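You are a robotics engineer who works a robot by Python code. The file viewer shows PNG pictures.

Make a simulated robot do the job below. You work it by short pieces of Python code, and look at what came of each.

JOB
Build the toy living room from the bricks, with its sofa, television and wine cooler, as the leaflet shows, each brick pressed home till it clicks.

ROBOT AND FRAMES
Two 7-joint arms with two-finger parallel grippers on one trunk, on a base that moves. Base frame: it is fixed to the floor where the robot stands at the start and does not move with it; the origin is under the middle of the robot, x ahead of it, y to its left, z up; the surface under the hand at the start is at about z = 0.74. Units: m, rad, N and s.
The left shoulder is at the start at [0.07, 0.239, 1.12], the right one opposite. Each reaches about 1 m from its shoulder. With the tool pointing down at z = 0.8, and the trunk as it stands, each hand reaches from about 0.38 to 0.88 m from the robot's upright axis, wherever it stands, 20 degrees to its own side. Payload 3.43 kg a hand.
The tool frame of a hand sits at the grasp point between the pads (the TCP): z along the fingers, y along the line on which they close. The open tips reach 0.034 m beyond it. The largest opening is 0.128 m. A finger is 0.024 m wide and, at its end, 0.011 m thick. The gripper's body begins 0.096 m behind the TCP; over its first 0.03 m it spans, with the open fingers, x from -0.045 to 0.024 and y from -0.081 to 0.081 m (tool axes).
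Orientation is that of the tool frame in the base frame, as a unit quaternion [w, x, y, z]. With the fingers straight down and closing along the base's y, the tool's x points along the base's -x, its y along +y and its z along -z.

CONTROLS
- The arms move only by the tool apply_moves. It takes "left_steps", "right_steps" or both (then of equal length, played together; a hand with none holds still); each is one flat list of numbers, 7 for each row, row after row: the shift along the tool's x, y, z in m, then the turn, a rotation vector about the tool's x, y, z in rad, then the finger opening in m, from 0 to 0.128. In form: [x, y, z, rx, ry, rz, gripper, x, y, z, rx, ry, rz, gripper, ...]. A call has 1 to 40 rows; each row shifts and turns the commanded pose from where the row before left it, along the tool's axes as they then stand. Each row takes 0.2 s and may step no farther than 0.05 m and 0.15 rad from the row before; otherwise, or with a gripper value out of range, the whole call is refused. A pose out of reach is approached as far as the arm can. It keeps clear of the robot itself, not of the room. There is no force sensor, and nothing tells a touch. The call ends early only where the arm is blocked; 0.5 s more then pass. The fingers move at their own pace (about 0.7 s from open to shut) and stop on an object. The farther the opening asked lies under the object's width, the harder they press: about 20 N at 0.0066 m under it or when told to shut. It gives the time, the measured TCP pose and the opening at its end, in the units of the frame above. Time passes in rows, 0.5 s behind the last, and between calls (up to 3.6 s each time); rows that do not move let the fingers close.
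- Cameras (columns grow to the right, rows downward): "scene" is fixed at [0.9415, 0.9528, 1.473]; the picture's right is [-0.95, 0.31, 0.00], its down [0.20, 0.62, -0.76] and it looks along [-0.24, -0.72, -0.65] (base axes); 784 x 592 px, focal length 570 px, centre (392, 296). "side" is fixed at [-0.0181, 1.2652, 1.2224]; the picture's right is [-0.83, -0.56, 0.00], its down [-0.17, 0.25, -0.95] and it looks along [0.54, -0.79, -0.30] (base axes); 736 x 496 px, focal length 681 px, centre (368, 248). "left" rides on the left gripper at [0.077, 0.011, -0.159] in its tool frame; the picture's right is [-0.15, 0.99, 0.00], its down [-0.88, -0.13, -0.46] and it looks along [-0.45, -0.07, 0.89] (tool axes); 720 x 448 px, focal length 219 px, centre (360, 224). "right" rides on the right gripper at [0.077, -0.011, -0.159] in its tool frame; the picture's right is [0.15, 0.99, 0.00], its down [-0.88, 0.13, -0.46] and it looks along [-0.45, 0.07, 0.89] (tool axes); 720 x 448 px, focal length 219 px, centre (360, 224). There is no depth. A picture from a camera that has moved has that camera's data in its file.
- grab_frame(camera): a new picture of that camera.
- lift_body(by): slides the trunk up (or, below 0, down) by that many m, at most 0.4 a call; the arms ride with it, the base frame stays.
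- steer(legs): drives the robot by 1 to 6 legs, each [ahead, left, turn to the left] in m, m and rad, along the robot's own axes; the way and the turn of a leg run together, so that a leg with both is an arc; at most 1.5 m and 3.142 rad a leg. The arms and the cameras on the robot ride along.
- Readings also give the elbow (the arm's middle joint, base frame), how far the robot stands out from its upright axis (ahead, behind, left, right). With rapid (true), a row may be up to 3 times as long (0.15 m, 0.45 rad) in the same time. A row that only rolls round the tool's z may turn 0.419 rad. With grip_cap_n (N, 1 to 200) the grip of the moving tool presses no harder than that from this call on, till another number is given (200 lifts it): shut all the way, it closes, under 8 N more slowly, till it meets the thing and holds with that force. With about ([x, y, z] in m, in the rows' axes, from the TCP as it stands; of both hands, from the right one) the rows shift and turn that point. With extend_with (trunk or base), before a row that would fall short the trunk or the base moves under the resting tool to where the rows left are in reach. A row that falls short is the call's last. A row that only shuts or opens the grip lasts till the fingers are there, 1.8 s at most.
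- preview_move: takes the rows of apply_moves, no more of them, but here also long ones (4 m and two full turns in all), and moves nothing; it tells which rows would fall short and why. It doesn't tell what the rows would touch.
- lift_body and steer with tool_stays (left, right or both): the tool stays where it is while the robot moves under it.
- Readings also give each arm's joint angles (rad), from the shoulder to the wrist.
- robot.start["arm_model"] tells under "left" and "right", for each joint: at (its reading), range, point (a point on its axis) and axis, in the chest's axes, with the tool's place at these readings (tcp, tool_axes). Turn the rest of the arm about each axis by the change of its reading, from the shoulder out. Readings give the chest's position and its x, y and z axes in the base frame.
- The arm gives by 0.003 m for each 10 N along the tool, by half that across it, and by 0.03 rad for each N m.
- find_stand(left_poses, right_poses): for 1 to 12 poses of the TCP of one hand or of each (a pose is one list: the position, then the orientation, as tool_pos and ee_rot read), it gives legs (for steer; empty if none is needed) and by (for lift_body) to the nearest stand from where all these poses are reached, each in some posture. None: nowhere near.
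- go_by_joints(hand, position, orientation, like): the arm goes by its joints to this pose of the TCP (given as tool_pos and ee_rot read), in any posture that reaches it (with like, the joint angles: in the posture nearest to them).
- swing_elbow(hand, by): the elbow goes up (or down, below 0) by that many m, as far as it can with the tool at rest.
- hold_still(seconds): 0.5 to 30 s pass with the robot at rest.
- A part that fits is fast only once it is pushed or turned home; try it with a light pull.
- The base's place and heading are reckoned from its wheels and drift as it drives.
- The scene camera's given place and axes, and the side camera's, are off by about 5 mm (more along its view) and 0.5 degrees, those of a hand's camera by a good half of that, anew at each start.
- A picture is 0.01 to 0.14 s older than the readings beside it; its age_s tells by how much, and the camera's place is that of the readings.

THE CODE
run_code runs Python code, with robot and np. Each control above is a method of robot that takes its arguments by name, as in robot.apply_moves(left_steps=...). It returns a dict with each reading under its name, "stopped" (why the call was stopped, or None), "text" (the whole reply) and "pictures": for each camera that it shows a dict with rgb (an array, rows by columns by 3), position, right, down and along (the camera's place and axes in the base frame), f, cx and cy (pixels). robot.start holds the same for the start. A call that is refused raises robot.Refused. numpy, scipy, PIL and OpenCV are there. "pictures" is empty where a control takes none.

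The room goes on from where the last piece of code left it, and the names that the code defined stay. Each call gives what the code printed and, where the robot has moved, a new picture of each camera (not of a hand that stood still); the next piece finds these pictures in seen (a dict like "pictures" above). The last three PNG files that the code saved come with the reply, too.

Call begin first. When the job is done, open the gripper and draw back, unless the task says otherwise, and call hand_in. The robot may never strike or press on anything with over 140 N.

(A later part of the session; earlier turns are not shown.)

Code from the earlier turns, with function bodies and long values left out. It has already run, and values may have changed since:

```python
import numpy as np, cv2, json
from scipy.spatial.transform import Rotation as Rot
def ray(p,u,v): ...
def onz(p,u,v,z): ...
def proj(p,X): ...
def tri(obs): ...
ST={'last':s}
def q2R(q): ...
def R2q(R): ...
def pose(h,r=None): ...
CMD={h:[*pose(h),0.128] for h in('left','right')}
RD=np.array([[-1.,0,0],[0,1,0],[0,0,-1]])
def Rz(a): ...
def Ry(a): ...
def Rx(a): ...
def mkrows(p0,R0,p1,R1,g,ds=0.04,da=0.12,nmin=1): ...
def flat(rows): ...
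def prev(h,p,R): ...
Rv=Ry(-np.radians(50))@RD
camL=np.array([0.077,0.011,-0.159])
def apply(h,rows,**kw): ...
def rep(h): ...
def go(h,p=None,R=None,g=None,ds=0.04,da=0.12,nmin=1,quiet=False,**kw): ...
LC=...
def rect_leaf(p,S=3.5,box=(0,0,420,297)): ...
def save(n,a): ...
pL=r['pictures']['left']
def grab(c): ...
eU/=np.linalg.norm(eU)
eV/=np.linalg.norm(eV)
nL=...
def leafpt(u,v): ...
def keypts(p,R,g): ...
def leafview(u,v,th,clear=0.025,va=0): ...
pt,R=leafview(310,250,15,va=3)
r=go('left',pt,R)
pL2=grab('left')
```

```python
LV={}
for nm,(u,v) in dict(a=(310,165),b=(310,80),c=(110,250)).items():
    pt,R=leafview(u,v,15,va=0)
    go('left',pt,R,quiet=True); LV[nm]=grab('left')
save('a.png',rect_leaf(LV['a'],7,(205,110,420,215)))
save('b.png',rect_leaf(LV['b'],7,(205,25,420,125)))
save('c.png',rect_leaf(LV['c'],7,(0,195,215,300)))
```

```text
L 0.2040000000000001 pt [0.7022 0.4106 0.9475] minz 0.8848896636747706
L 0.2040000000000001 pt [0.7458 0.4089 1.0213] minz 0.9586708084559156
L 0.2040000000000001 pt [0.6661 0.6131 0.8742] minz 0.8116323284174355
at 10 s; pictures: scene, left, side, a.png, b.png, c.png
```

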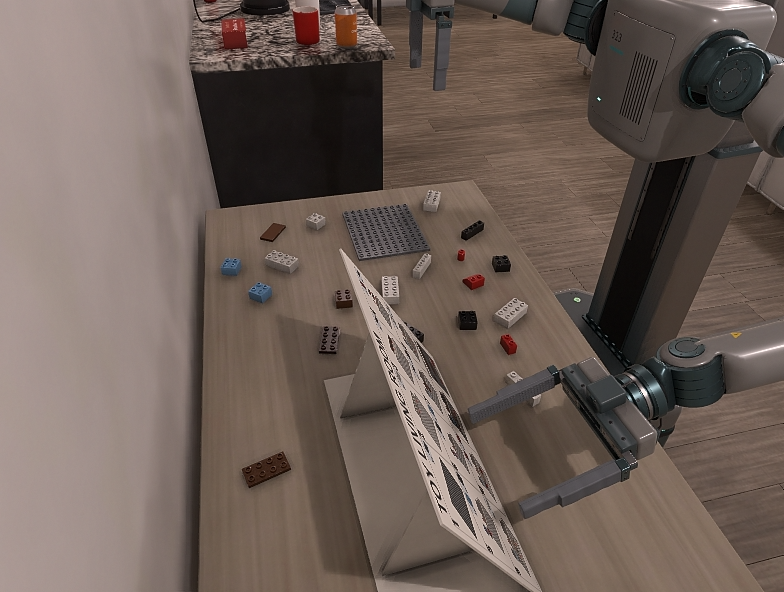

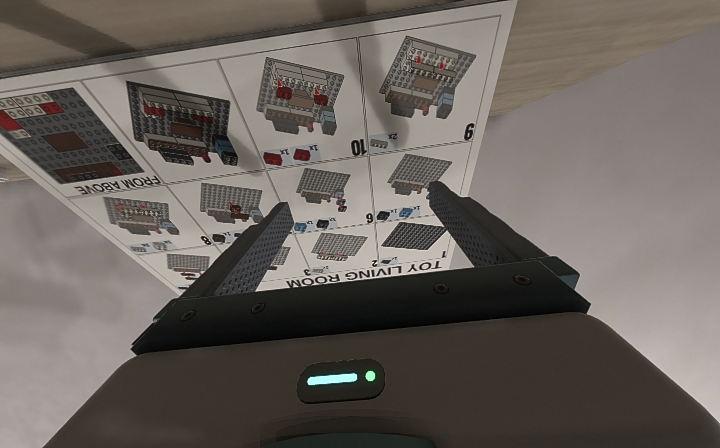

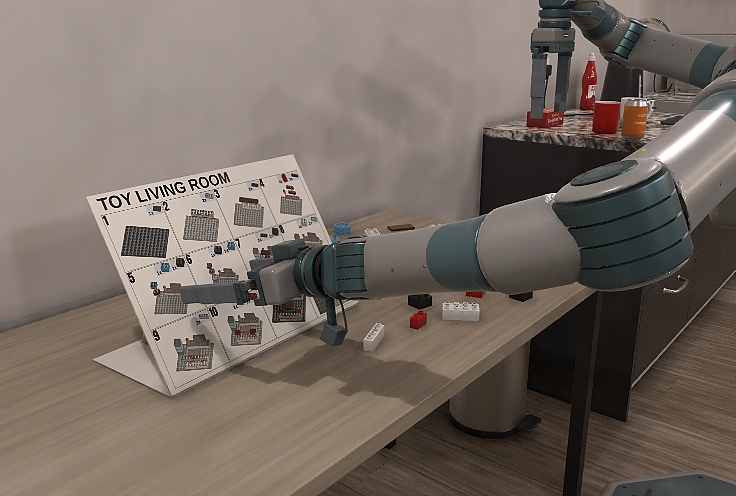

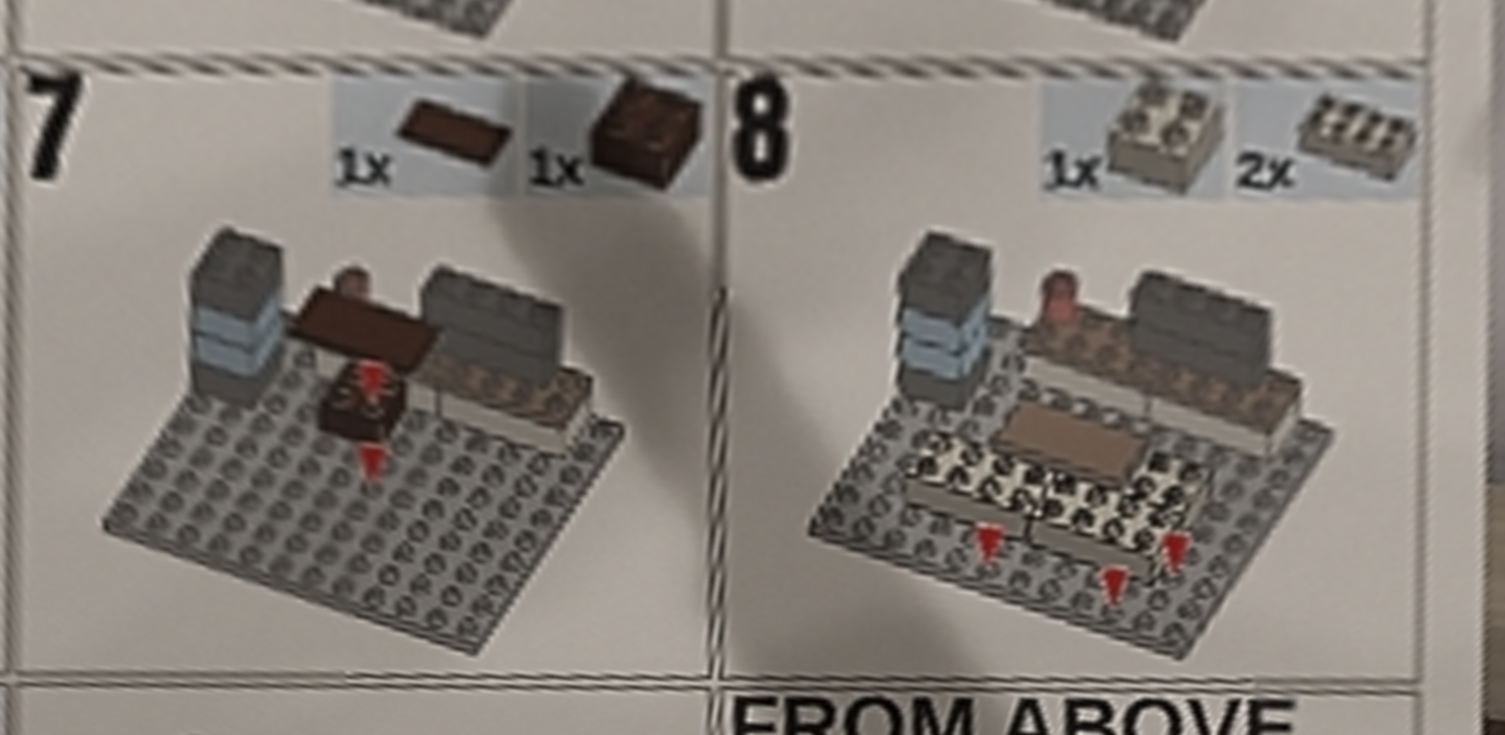

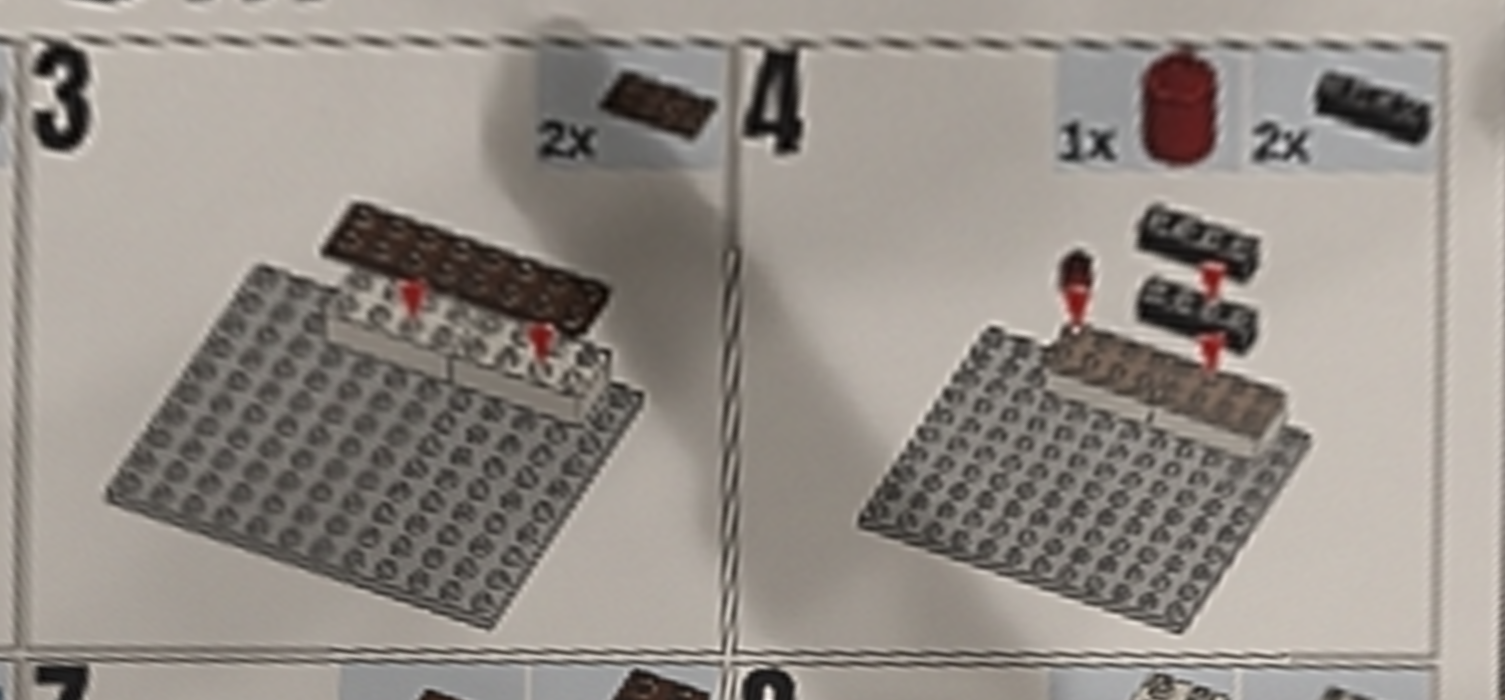

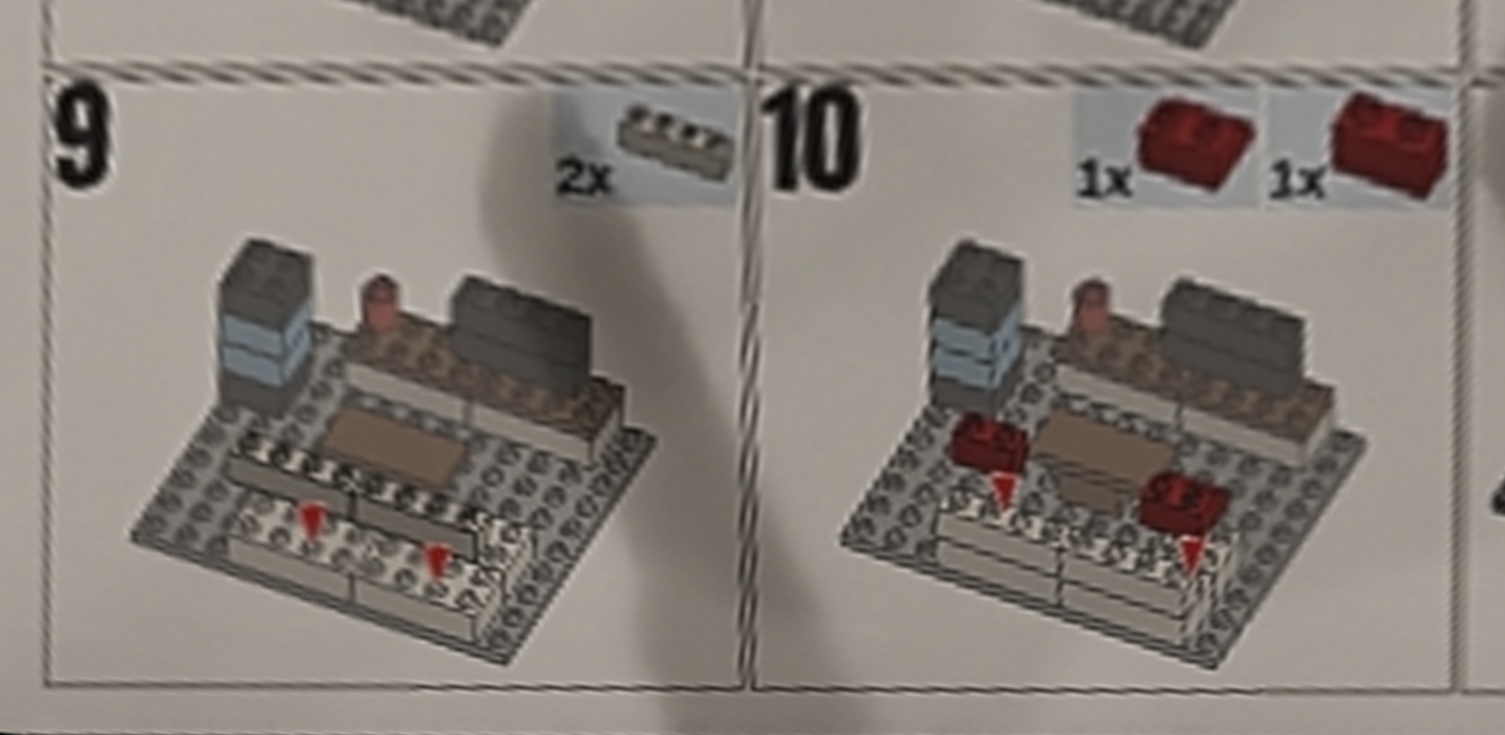

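```python
for nm,(u,v) in dict(d=(110,165),e=(110,80)).items():
    pt,R=leafview(u,v,15,va=0)
    go('left',pt,R,quiet=True); LV[nm]=grab('left')
save('a.png',rect_leaf(LV['d'],7,(0,110,215,215)))
save('b.png',rect_leaf(LV['e'],7,(0,25,215,125)))
go('left',[0.62,0.5,1.03],Rv)
go('left',[0.55,0.36,0.95],RD)
def hold(t=0.5):
    ST['last']=robot.hold_still(seconds=t); return ST['last']
for i in range(5):
    r=hold(0.5); rep('left'); print(r['chest position'], r['left_ee_rot'])
```

```text
L 0.2040000000000001 pt [0.7097 0.6115 0.948 ] minz 0.8854134731985802
L 0.2040000000000001 pt [0.7533 0.6098 1.0218] minz 0.9591946179797252
left pos [0.6187 0.4995 1.0332] err mm [-1.3 -0.5  3.2] rot err deg [ 0.15  0.05 -0.06] grip 0.128
left pos [0.5491 0.3585 0.9516] err mm [-0.9 -1.5  1.6] rot err deg [-0.    0.11  0.11] grip 0.128
left pos [0.5492 0.3585 0.9515] err mm [-0.8 -1.5  1.5] rot err deg [-0.    0.11  0.11] grip 0.128
[0.0047, 0.0014, 1.1277] [-0.001, -0.001, 1.0, 0.0]
left pos [0.5491 0.3585 0.9516] err mm [-0.9 -1.5  1.6] rot err deg [-0.    0.11  0.11] grip 0.128
[0.0047, 0.0014, 1.1277] [-0.001, -0.001, 1.0, 0.0]
left pos [0.5491 0.3586 0.9516] err mm [-0.9 -1.4  1.6] rot err deg [-0.    0.11  0.11] grip 0.128
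[0.0047, 0.0014, 1.1277] [-0.001, -0.001, 1.0, 0.0]
left pos [0.5491 0.3586 0.9516] err mm [-0.9 -1.4  1.6] rot err deg [-0.    0.11  0.11] grip 0.128
[0.0047, 0.0014, 1.1277] [-0.001, -0.001, 1.0, 0.0]
left pos [0.5491 0.3586 0.9516] err mm [-0.9 -1.4  1.6] rot err deg [-0.    0.11  0.11] grip 0.128
[0.0047, 0.0014, 1.1277] [-0.001, -0.001, 1.0, 0.0]
at 19 s; pictures: scene, left, side, a.png, b.png
```

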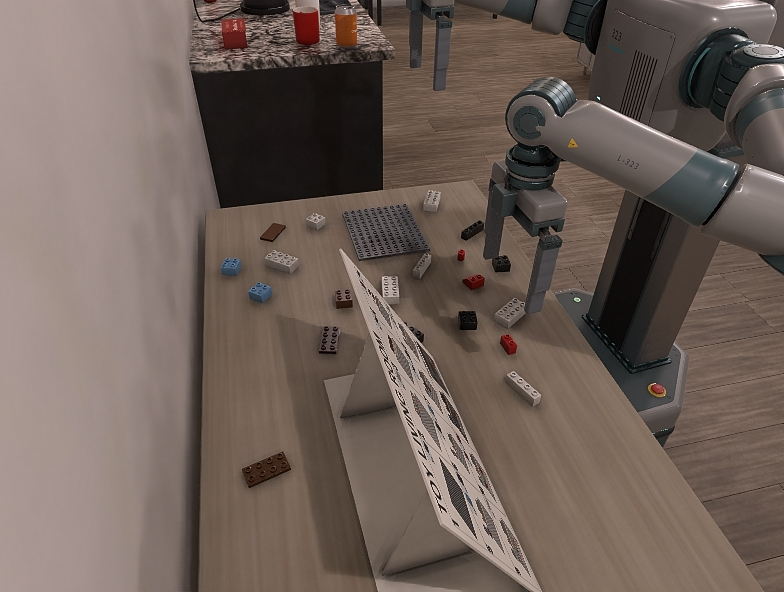

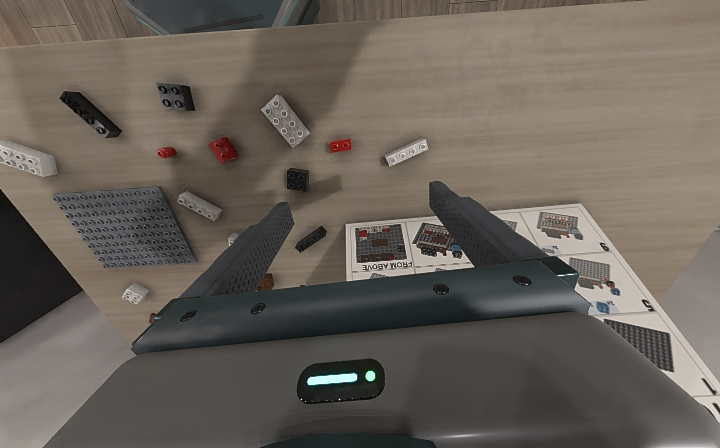

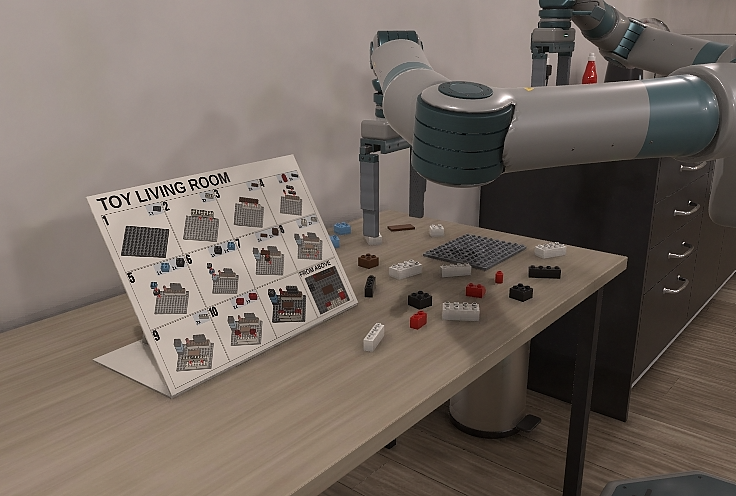

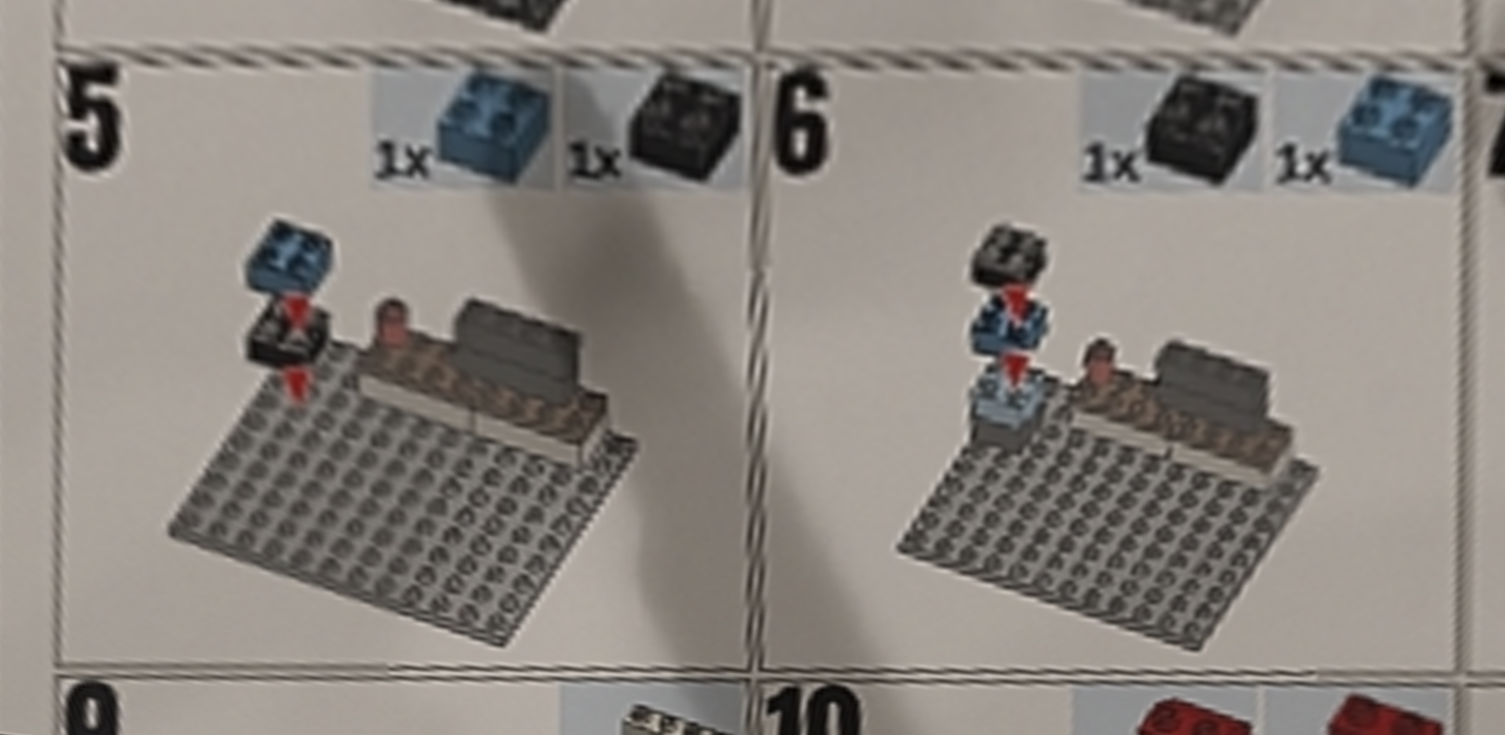

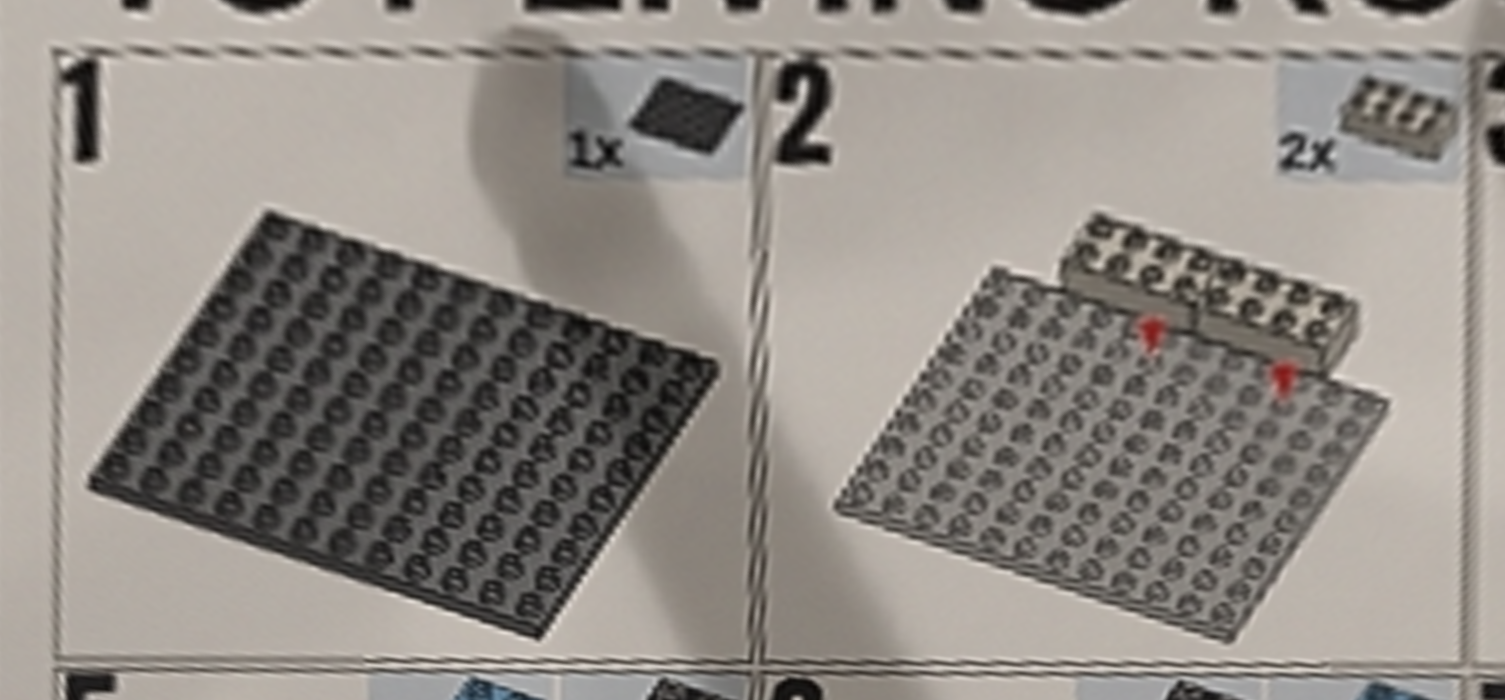

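```python
r=go('right',[0.66,-0.085,0.9],RD)
r=go('right',[0.66,-0.085,0.81],RD)
print(r['text'])
p=grab('right')
def crop(p,u0,v0,u1,v1,k=4):
    a=p['rgb'] if isinstance(p,dict) else p
    return cv2.resize(a[v0:v1,u0:u1],None,fx=k,fy=k,interpolation=cv2.INTER_CUBIC)
save('a.png',crop(p,220,20,520,270,5))
```

```text
right pos [ 0.6559 -0.0866  0.9007] err mm [-4.1 -1.6  0.7] rot err deg [-0.11  0.    0.  ] grip 0.1281
right pos [ 0.6559 -0.0855  0.8101] err mm [-4.1 -0.5  0.1] rot err deg [-0.11  0.11  0.  ] grip 0.1281
t: 22.7
left_tool_pos: [0.5491, 0.3588, 0.9515]
left_ee_rot: [-0.001, -0.001, 1.0, 0.0]
left_gripper_width: 0.128
left_joint angles: [1.504, 1.037, -1.278, 1.93, 1.62, -1.801, 0.895]
left_elbow: [0.3159, 0.5945, 1.1125]
right_tool_pos: [0.6559, -0.0855, 0.8101]
right_ee_rot: [-0.001, 0.0, 1.0, -0.001]
right_gripper_width: 0.1281
right_joint angles: [1.478, 0.393, -1.613, 1.508, -1.653, 1.489, -2.021]
right_elbow: [0.4766, -0.3744, 1.0806]
right joints allow a turn about the tool's z of: [5.061, -0.873]
trunk travel left (down, up): [-0.601, 0.339]
robot x, y, heading: [0.0017, -0.0008, -0.0]
stands out: [0.708, 0.299, 0.674, 0.444]
chest position: [0.0041, 0.0013, 1.1189]
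chest axes: [[1.0, 0.0, -0.0044], [0.0, 1.0, -0.0011], [0.0044, 0.0011, 1.0]]
at 23 s; pictures: scene, right, side, a.png
```

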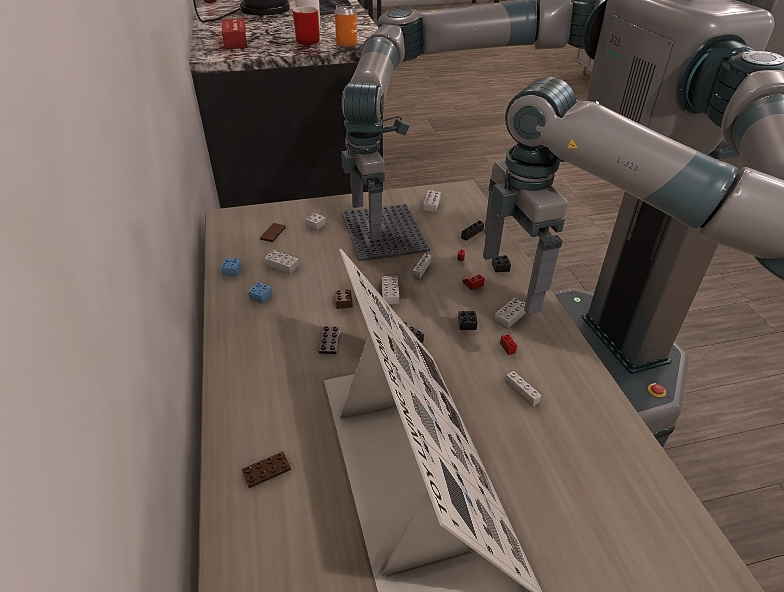

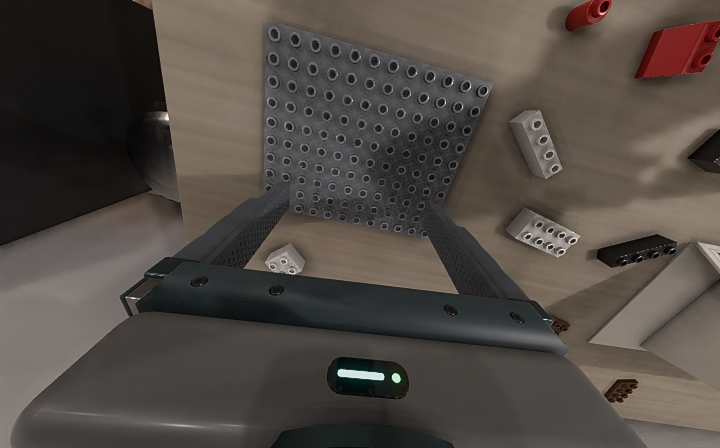

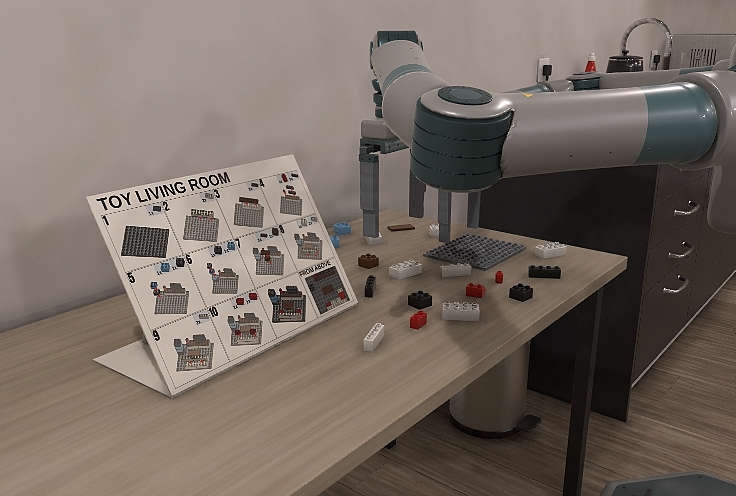

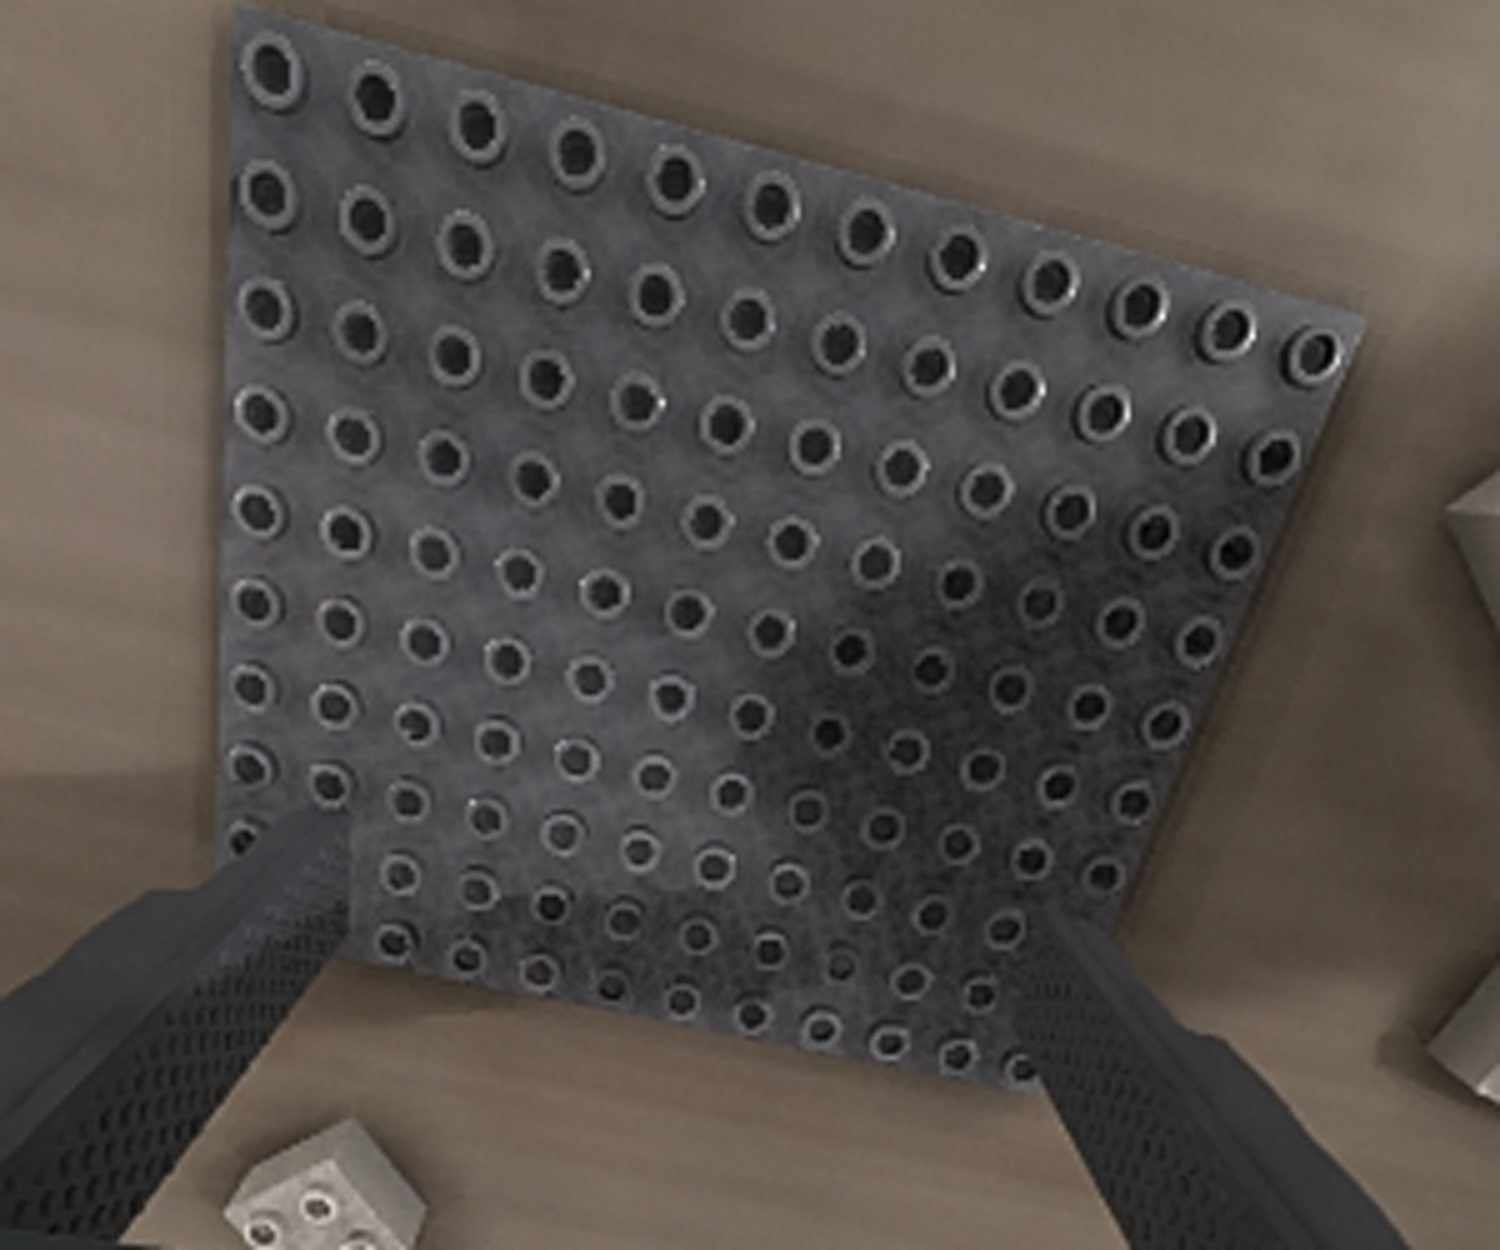

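```python
def snap(h):
    p=dict(grab(h)); p['tp'],p['tR']=pose(h); p['cp'],p['cR'],p['cg']=CMD[h][0].copy(),CMD[h][1].copy(),CMD[h][2]; p['h']=h
    p['g']=ST['last'][h+'_gripper_width']; p['q']=ST['last'][h+'_joint angles']; p['chest']=ST['last']['chest position']; return p
def RY(deg): return Rz(np.radians(deg))@RD
PC=np.array([0.615,-0.085,0.0])
CAL={'right':[],'left':[]}
def calview(h,yaw,z,off=0.04,side=0.0,tx=0,ty=0):
    R=RY(yaw)
    p=PC+[0,0,z]-R[:,0]*off+R[:,1]*side
    R=R@Rx(np.radians(tx))@Ry(np.radians(ty))
    go(h,p,R); CAL[h].append(snap(h))
for a in [(0,0.81),(0,0.81,0.0),(0,0.81,0.08),(0,0.81,0.04,0.04),(0,0.81,0.04,-0.04),(0,0.88),(0,0.82,0.02,0,0,20),(0,0.82,0.02,0,0,-12),(0,0.83,0.04,0,12,0),(0,0.83,0.04,0,-12,0),(30,0.81),(-45,0.81),(-90,0.81),(-90,0.81,0,0.03),(-90,0.81,0.08,-0.03),(-90,0.88),(-90,0.82,0.02,0,0,15),(-135,0.81),(-180,0.81)]:
    calview('right',*a)
print(ST['last']['text'])
```

```text
right pos [ 0.6509 -0.0867  0.8101] err mm [-4.1 -1.7  0.1] rot err deg [-0.11  0.    0.  ] grip 0.1281
right pos [ 0.6124 -0.0865  0.809 ] err mm [-2.6 -1.5 -1. ] rot err deg [-0.11 -0.11  0.  ] grip 0.1281
right pos [ 0.692  -0.0846  0.8107] err mm [-3.   0.4  0.7] rot err deg [-0.11  0.34  0.  ] grip 0.1281
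right pos [ 0.6519 -0.0444  0.8096] err mm [-3.1  0.6 -0.4] rot err deg [-0.11  0.    0.11] grip 0.1281
right pos [ 0.6517 -0.1253  0.8105] err mm [-3.3 -0.3  0.5] rot err deg [0.   0.11 0.23] grip 0.1281
right pos [ 0.6525 -0.0842  0.8783] err mm [-2.5  0.8 -1.7] rot err deg [-0.11  0.11  0.11] grip 0.1281
right pos [ 0.6328 -0.0846  0.8198] err mm [-2.2  0.4 -0.2] rot err deg [0.02 0.15 0.11] grip 0.1281
right pos [ 0.6344 -0.0864  0.8198] err mm [-0.6 -1.4 -0.2] rot err deg [ 0.35  0.07 -0.08] grip 0.1281
right pos [ 0.6543 -0.0864  0.8304] err mm [-0.7 -1.4  0.4] rot err deg [-0.17  0.11 -0.01] grip 0.1281
right pos [ 0.6538 -0.0865  0.8309] err mm [-1.2 -1.5  0.9] rot err deg [-0.29  0.22  0.14] grip 0.1281
right pos [ 0.6487 -0.0642  0.8108] err mm [-0.9  0.8  0.8] rot err deg [0.08 0.14 0.02] grip 0.1281
right pos [ 0.6409 -0.1134  0.8099] err mm [-2.4 -0.1 -0.1] rot err deg [-0.06  0.15 -0.18] grip 0.1281
right pos [ 0.6112 -0.1263  0.8107] err mm [-3.8 -1.3  0.7] rot err deg [ 0.16  0.16 -0.  ] grip 0.1281
right pos [ 0.6427 -0.0876  0.8102] err mm [-2.3 -2.6  0.2] rot err deg [-0.    0.32 -0.  ] grip 0.1281
right pos [ 0.5828 -0.165   0.8127] err mm [-2.2 -0.   2.7] rot err deg [0.08 0.08 0.08] grip 0.1281
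right pos [ 0.6129 -0.1262  0.8808] err mm [-2.1 -1.2  0.8] rot err deg [ 0.08  0.24 -0.16] grip 0.1281
right pos [ 0.6147 -0.1047  0.8205] err mm [-0.3  0.3  0.5] rot err deg [-0.13  0.06  0.17] grip 0.1281
right pos [ 0.584  -0.1137  0.812 ] err mm [-2.7 -0.4  2. ] rot err deg [0.11 0.04 0.03] grip 0.1281
right pos [ 0.5737 -0.0855  0.8113] err mm [-1.3 -0.5  1.3] rot err deg [ 0.    0.34 -0.  ] grip 0.1281
t: 48.6
left_tool_pos: [0.5498, 0.3591, 0.9518]
left_ee_rot: [-0.001, -0.001, 1.0, 0.0]
left_gripper_width: 0.128
left_joint angles: [1.51, 1.035, -1.276, 1.927, 1.625, -1.808, 0.895]
left_elbow: [0.3139, 0.5947, 1.1084]
right_tool_pos: [0.5737, -0.0855, 0.8113]
right_ee_rot: [0.0, 1.0, 0.0, -0.003]
right_gripper_width: 0.1281
right_joint angles: [1.424, 0.475, -1.546, 1.813, -1.707, 1.562, 1.339]
right_elbow: [0.4606, -0.4067, 1.0567]
right joints allow a turn about the tool's z of: [1.745, -4.363]
trunk travel left (down, up): [-0.596, 0.344]
robot x, y, heading: [0.0017, -0.0008, -0.0]
stands out: [0.675, 0.299, 0.673, 0.47]
chest position: [0.0043, 0.0007, 1.1142]
chest axes: [[1.0, 0.0, -0.0042], [0.0, 1.0, -0.001], [0.0042, 0.001, 1.0]]
at 49 s; pictures: scene, right, side
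```

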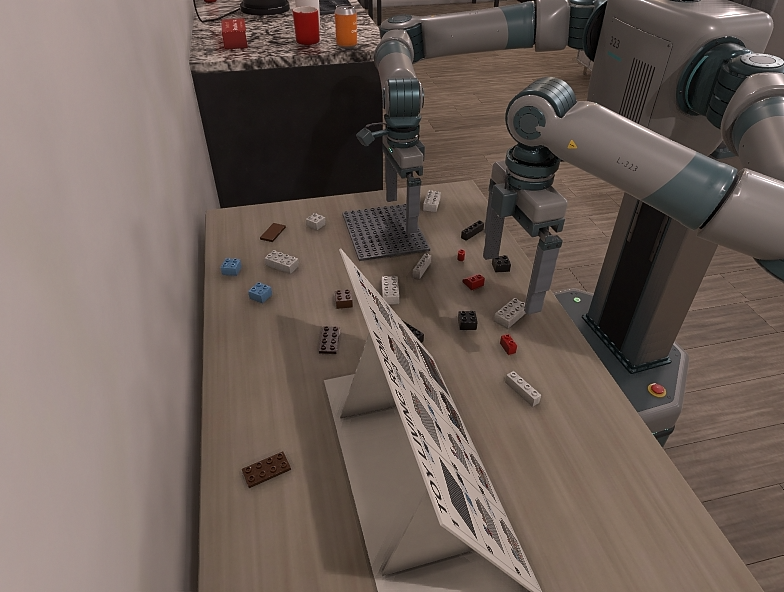

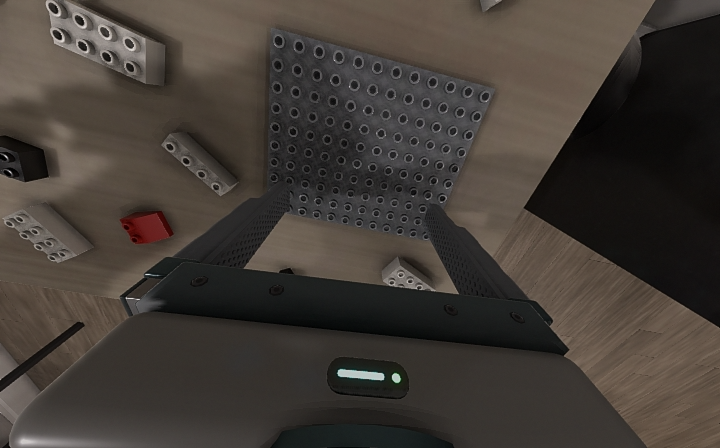

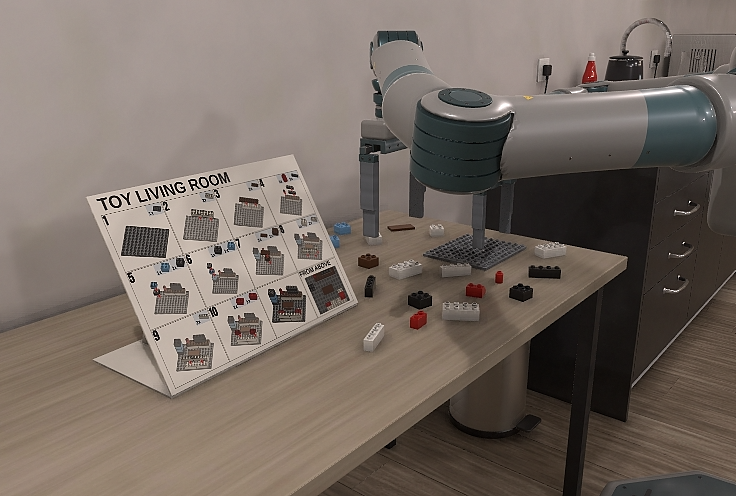

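```python
from scipy.optimize import least_squares
from scipy import ndimage as ndi
PITCH=0.016
def T4(R,p):
    T=np.eye(4);T[:3,:3]=R;T[:3,3]=p;return T
def camT(p):
    R=np.stack([p['right'],p['down'],p['along']],1); U,_,Vt=np.linalg.svd(R); return T4(U@Vt,p['position'])
def v2T(x): return T4(Rot.from_rotvec(x[3:6]).as_matrix(),x[:3])
def T2v(T): return np.r_[T[:3,3],Rot.from_matrix(T[:3,:3]).as_rotvec()]
inv=np.linalg.inv
INTR={'left':[219.2,360.,224.],'right':[219.2,360.,224.],'scene':[569.7,392,296],'side':[681.4,368,248]}
def pj(Tco,X,K):  # Tco: object->camera
    Y=X@Tco[:3,:3].T+Tco[:3,3]
    return np.stack([K[1]+K[0]*Y[...,0]/Y[...,2],K[2]+K[0]*Y[...,1]/Y[...,2]],-1)
def gray(p):
    if 'gray' not in p: p['gray']=cv2.cvtColor(p['rgb'],cv2.COLOR_RGB2GRAY).astype(np.float32)
    return p['gray']
def samp(img,uv):
    uv=(uv-0.5).astype(np.float32)
    return cv2.remap(img,uv[...,0],uv[...,1],cv2.INTER_CUBIC,borderMode=cv2.BORDER_REPLICATE)
GX,GY=np.meshgrid((np.arange(10)-4.5)*PITCH,(np.arange(12)-5.5)*PITCH,indexing='ij')
STUD=np.stack([GX.ravel(),GY.ravel(),0*GX.ravel()],1)
RES=0.00025
def ringT(ri=0.0029,ro=0.0045,rm=0.0054):
    n=int(np.ceil(rm/RES)); a=np.arange(-n,n+1)*RES; r=np.hypot(*np.meshgrid(a,a))
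    sg=lambda x:1/(1+np.exp(-x/0.0003))
    t=sg(r-ri)*(1-0.5*sg(r-ro))
    return t.astype(np.float32),(r<=rm).astype(np.float32)
TPL,TM=ringT()
def detect(p,Tco,X,K,srch=0.003):
    n=TPL.shape[0]//2+int(srch/RES); a=np.arange(-n,n+1)*RES
    A,Bb=np.meshgrid(a,a,indexing='ij'); off=np.stack([A,Bb,0*A],-1)
    out=[];img=np.log(gray(p)+15)
    H,W=img.shape
    for x in X:
        uv=pj(Tco,x+off,K)
        c=uv[n,n]
        if not(6<c[0]<W-6 and 6<c[1]<H-6): out.append([np.nan]*4+[0,0]);continue
        pa=samp(img,uv)
        m=np.nan_to_num(cv2.matchTemplate(pa,TPL,cv2.TM_CCOEFF_NORMED,mask=TM))
        i,j=np.unravel_index(m.argmax(),m.shape)
        if i in(0,m.shape[0]-1) or j in(0,m.shape[1]-1): out.append([np.nan]*4+[0,0]);continue
        di=0.5*(m[i-1,j]-m[i+1,j])/(m[i-1,j]-2*m[i,j]+m[i+1,j]-1e-9);dj=0.5*(m[i,j-1]-m[i,j+1])/(m[i,j-1]-2*m[i,j]+m[i,j+1]-1e-9)
        d=np.array([i+di-m.shape[0]//2,j+dj-m.shape[1]//2,0])*RES
        out.append([*pj(Tco,x+d,K),d[0],d[1],m[i,j],1])
    return np.array(out)
def pnp(T0,X,uv,K):
    f=lambda x:(pj(T0@v2T(x),X,K)-uv).ravel()
    r=least_squares(f,np.zeros(6),loss='soft_l1',f_scale=0.3,x_scale=[1e-3]*3+[5e-3]*3)
    return T0@v2T(r.x),r.fun.reshape(-1,2)
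# initial plate pose from first close view
p=CAL['right'][0]
def rectify(p,Tco,K,x0,x1,y0,y1,z=0,S=5000):
    A,Bb=np.meshgrid(np.arange(x1,x0,-1/S),np.arange(y1,y0,-1/S),indexing='ij')
    return samp(p['rgb'],pj(Tco,np.stack([A,Bb,0*A+z],-1),K))
TW=T4(Rz(np.radians(-2.3)),[0.612,-0.087,0.75])
save('a.png',np.hstack([rectify(CAL['right'][i],inv(camT(CAL['right'][i]))@TW,INTR['right'],-.1,.1,-.11,.11,S=2500) for i in(0,12,18)]))
```

```text
at 49 s; pictures: a.png
```

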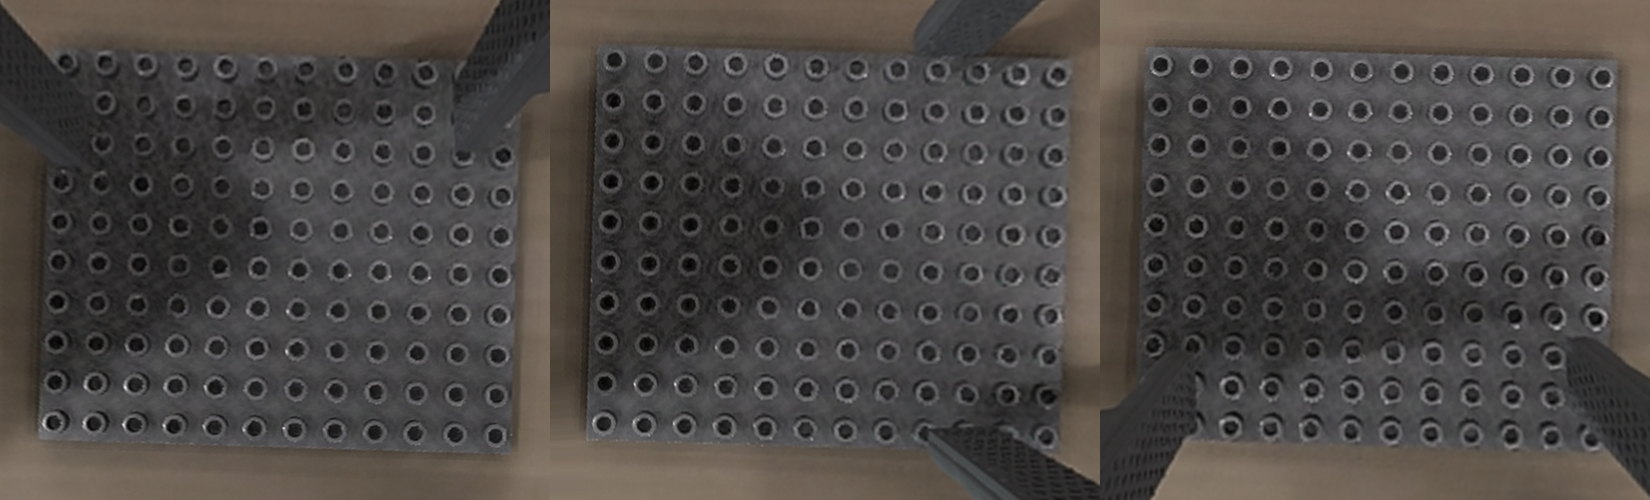

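```python
TW=T4(Rz(np.radians(-3.9)),[0.6125,-0.0875,0.75])
def fitplate(p,Tco,X=STUD,thr=0.6,s0=0.006):
    K=INTR[p['h']]
    for it,sr in enumerate([s0,0.003,0.0015]):
        D=detect(p,Tco,X,K,sr); ok=D[:,4]>thr
        Tco,res=pnp(Tco,X[ok],D[ok,:2],K)
    good=np.linalg.norm(res,axis=1)<0.8
    Xo,uv=X[ok][good],D[ok,:2][good]
    Tco,res=pnp(Tco,Xo,uv,K)
    p['X'],p['uv'],p['Tco']=Xo,uv,Tco
    return Tco,len(Xo),np.sqrt((res**2).mean())
for p in CAL['right']:
    Tco,n,e=fitplate(p,inv(camT(p))@TW)
    Tw=camT(p)@Tco
    print(n,round(e,3),Tw[:3,3]*1000,np.degrees(T2v(Tw)[3:]))
```

```text
114 0.092 [612.4265 -88.9041 751.0313] [ 0.0968  0.1525 -4.0691]
113 0.1 [613.3062 -88.3966 752.7843] [ 0.1769  0.0033 -4.0937]
111 0.084 [613.6713 -88.4806 753.0603] [ 0.036   0.1831 -3.9898]
116 0.087 [611.826  -87.67   752.0204] [ 0.1352  0.1428 -3.9823]
112 0.082 [614.194  -87.7466 751.9559] [ 0.1451  0.1268 -4.0731]
119 0.093 [612.4509 -87.656  752.4083] [ 0.1642 -0.0248 -3.9945]
112 0.091 [612.3137 -88.6329 750.4528] [ 0.1702  0.3188 -4.0536]
114 0.077 [613.012  -87.744  752.2388] [ 0.1975  0.1215 -3.9475]
116 0.079 [612.8082 -86.9142 752.1843] [ 0.1695  0.0417 -4.0596]
115 0.075 [614.1973 -88.5855 751.2638] [ 0.0814  0.0787 -4.0483]
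118 0.082 [613.5527 -86.8536 751.8126] [ 0.0014  0.2214 -4.0463]
118 0.089 [612.3609 -88.6229 751.8714] [ 0.1426 -0.1315 -4.0035]
118 0.089 [612.2962 -88.9776 752.3163] [ 0.1867 -0.2274 -4.1138]
110 0.1 [611.654  -88.7526 751.822 ] [ 0.068  -0.1731 -4.0707]
106 0.083 [612.8887 -88.6401 751.4135] [ 0.0132 -0.2308 -4.0921]
120 0.081 [612.1696 -88.6715 751.2716] [ 0.0174 -0.2654 -4.0385]
119 0.075 [612.0505 -88.5335 751.4145] [ 0.1935 -0.1252 -4.1012]
117 0.088 [612.6845 -87.4035 751.9093] [-0.0603 -0.1496 -4.0899]
114 0.079 [611.5849 -87.2419 751.1163] [-0.2858  0.0189 -3.9974]
at 49 s; pictures: none, as the robot has not moved
```

```python
def meanT(Ts):
    return T4(Rot.from_matrix([T[:3,:3] for T in Ts]).mean().as_matrix(),np.mean([T[:3,3] for T in Ts],0))
MNOM={}
MNOM['right']=meanT([inv(T4(p['tR'],p['tp']))@camT(p) for p in CAL['right']])
print(MNOM['right'])
print(np.std([(inv(T4(p['tR'],p['tp']))@camT(p))[:3,3] for p in CAL['right']],0)*1000)
def toolT(p): return camT(p)@inv(MNOM[p['h']])
def cmdT(p): return T4(p['cR'],p['cp'])
# intrinsics check
def intr(h):
    V=CAL[h]
    def f(x):
        K=[x[0],x[1],x[2]];o=[]
        for i,p in enumerate(V):
            uv=pj(p['Tco']@v2T(x[4+6*i:10+6*i]),p['X'],K); d=(uv-K[1:])/K[0]; uv=uv+(uv-K[1:])*x[3]*(d**2).sum(1,keepdims=True)
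            o.append((uv-p['uv']).ravel())
        return np.concatenate(o)
    r=least_squares(f,np.r_[219.2,360,224,0,np.zeros(6*len(V))],x_scale='jac'); print('intr',r.x[:4],np.sqrt((r.fun**2).mean()))
intr('right')
def handeye(h,src,scale=False,show=True):
    V=CAL[h]
    def f(x):
        M=MNOM[h]@v2T(x[:6]);W=TW@v2T(x[6:12]);o=[]
        for p in V:
            Tco=p['Tco'].copy(); Tco[:3,3]*=(1+x[12]*scale)
            Tt=W@inv(Tco)@inv(M); S_=src(p)
            o.append(np.r_[(Tt[:3,3]-S_[:3,3])*1000,Rot.from_matrix(Tt[:3,:3]@S_[:3,:3].T).as_rotvec()*400])
        return np.r_[np.concatenate(o),x[12]*1e-3]
    r=least_squares(f,np.zeros(13)); e=r.fun[:-1].reshape(-1,6)
    print('M',r.x[:3]*1000,np.degrees(r.x[3:6]),'scale',r.x[12]); W=TW@v2T(r.x[6:12]); print('W',W[:3,3],np.degrees(T2v(W)[3:]))
    print('rms',e.std(0)[:3],np.degrees(e.std(0)[3:]/400))
    if show: print(np.round(np.c_[e[:,:3],np.degrees(e[:,3:]/400)],2))
    return MNOM[h]@v2T(r.x[:6]),W
handeye('right',toolT,True,False);Mr,W=handeye('right',toolT);Mc,Wc=handeye('right',cmdT);handeye('right',cmdT,True,False)
```

```text
[[ 0.1462 -0.8805 -0.451   0.0769]
 [ 0.9893  0.13    0.0667 -0.0114]
 [-0.0001 -0.4559  0.89   -0.1596]
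 [ 0.      0.      0.      1.    ]]
[0.5717 0.9343 0.9329]
intr [219.592  359.8001 223.9514   0.0016] 0.08457705073813368
M [ 1.0877 -1.3519  0.6873] [-0.0761 -0.0947 -0.2767] scale -0.001184592804139308
W [ 0.6124 -0.0877  0.7509] [-0.0446 -0.0001 -3.8377]
rms [0.6354 0.4679 0.5629] [0.0638 0.0805 0.0415]
M [ 1.0831 -1.3219  0.5204] [-0.076  -0.0946 -0.2767] scale 0.0
W [ 0.6124 -0.0877  0.7508] [-0.0445 -0.0001 -3.8376]
rms [0.6352 0.4677 0.5647] [0.0638 0.0805 0.0415]
[[ 0.67  0.81  0.84  0.05 -0.04  0.03]
 [-0.06  0.22 -1.02 -0.02  0.11  0.05]
 [-0.61  0.38 -1.05  0.11 -0.07 -0.05]
 [ 1.18 -0.44 -0.29  0.01 -0.03 -0.06]
 [-0.91 -0.3   0.02  0.   -0.01  0.03]
 [ 0.87 -0.17 -0.67 -0.01  0.14 -0.05]
 [ 0.83  0.58  1.07 -0.11 -0.2  -0.04]
 [-0.12 -0.33 -0.29 -0.01 -0.01 -0.05]
 [ 0.39 -0.82 -0.28 -0.02  0.03  0.  ]
 [-1.05  0.33  0.4   0.07  0.07  0.03]
 [-0.39 -0.86  0.07  0.06 -0.03  0.01]
 [ 0.39  0.1  -0.09  0.03  0.07 -0.04]
 [-0.11  0.64 -0.4  -0.12  0.04  0.07]
 [ 0.28  0.41 -0.15 -0.   -0.02  0.03]
 [-0.54 -0.01  0.54  0.06  0.04  0.05]
 [ 0.33  0.22  0.54  0.05  0.07 -0.  ]
 [-0.05  0.03  0.18 -0.13 -0.01  0.02]
 [-1.05 -0.61 -0.08 -0.04 -0.06  0.05]
 [-0.03 -0.2   0.65  0.04 -0.13 -0.04]]
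M [ 1.5697 -2.0638  1.9795] [-0.073  -0.1904 -0.1568] scale 0.0
W [ 0.6148 -0.0866  0.7487] [-0.0066 -0.1314 -4.0158]
rms [0.6456 0.534  0.5908] [0.1333 0.1014 0.0869]
[[-1.01 -0.78 -0.18 -0.07 -0.03 -0.03]
 [-0.08 -0.56 -1.08 -0.01 -0.11  0.02]
 [-1.23  1.12  0.42  0.01  0.1  -0.03]
 [-0.33  0.08 -0.57 -0.13 -0.11 -0.05]
 [-0.72  0.59 -0.22  0.11 -0.11  0.09]
 [ 0.07  0.12 -0.76 -0.11  0.14 -0.04]
 [ 0.07  0.13 -0.51  0.14 -0.09  0.04]
 [ 0.53 -0.27  0.23  0.21 -0.01 -0.08]
 [ 1.06  0.52 -0.53 -0.15  0.05  0.06]
 [ 0.62 -0.5   0.07 -0.23  0.1   0.14]
 [ 0.94  0.11  0.45  0.15  0.1   0.03]
 [ 0.05 -0.07 -0.29  0.01 -0.04 -0.26]
 [-0.48 -0.12  0.47  0.   -0.03  0.01]
 [-0.18 -0.24 -0.42 -0.03  0.06 -0.03]
 [ 0.08  0.77  1.49  0.2  -0.03  0.02]
 [-0.47 -0.93  0.    0.08  0.09 -0.08]
 [ 0.88  0.59  0.53 -0.26 -0.07  0.09]
 [-0.52 -0.62  0.19  0.13 -0.22  0.11]
 [ 0.73  0.07  0.7  -0.03  0.18 -0.03]]
M [ 1.5419 -1.8702  0.9015] [-0.0729 -0.1904 -0.1566] scale 0.00765176839354154
W [ 0.6148 -0.0866  0.748 ] [-0.0065 -0.1313 -4.016 ]
rms [0.6206 0.5206 0.5755] [0.1333 0.1014 0.0869]
at 49 s; pictures: none, as the robot has not moved
```

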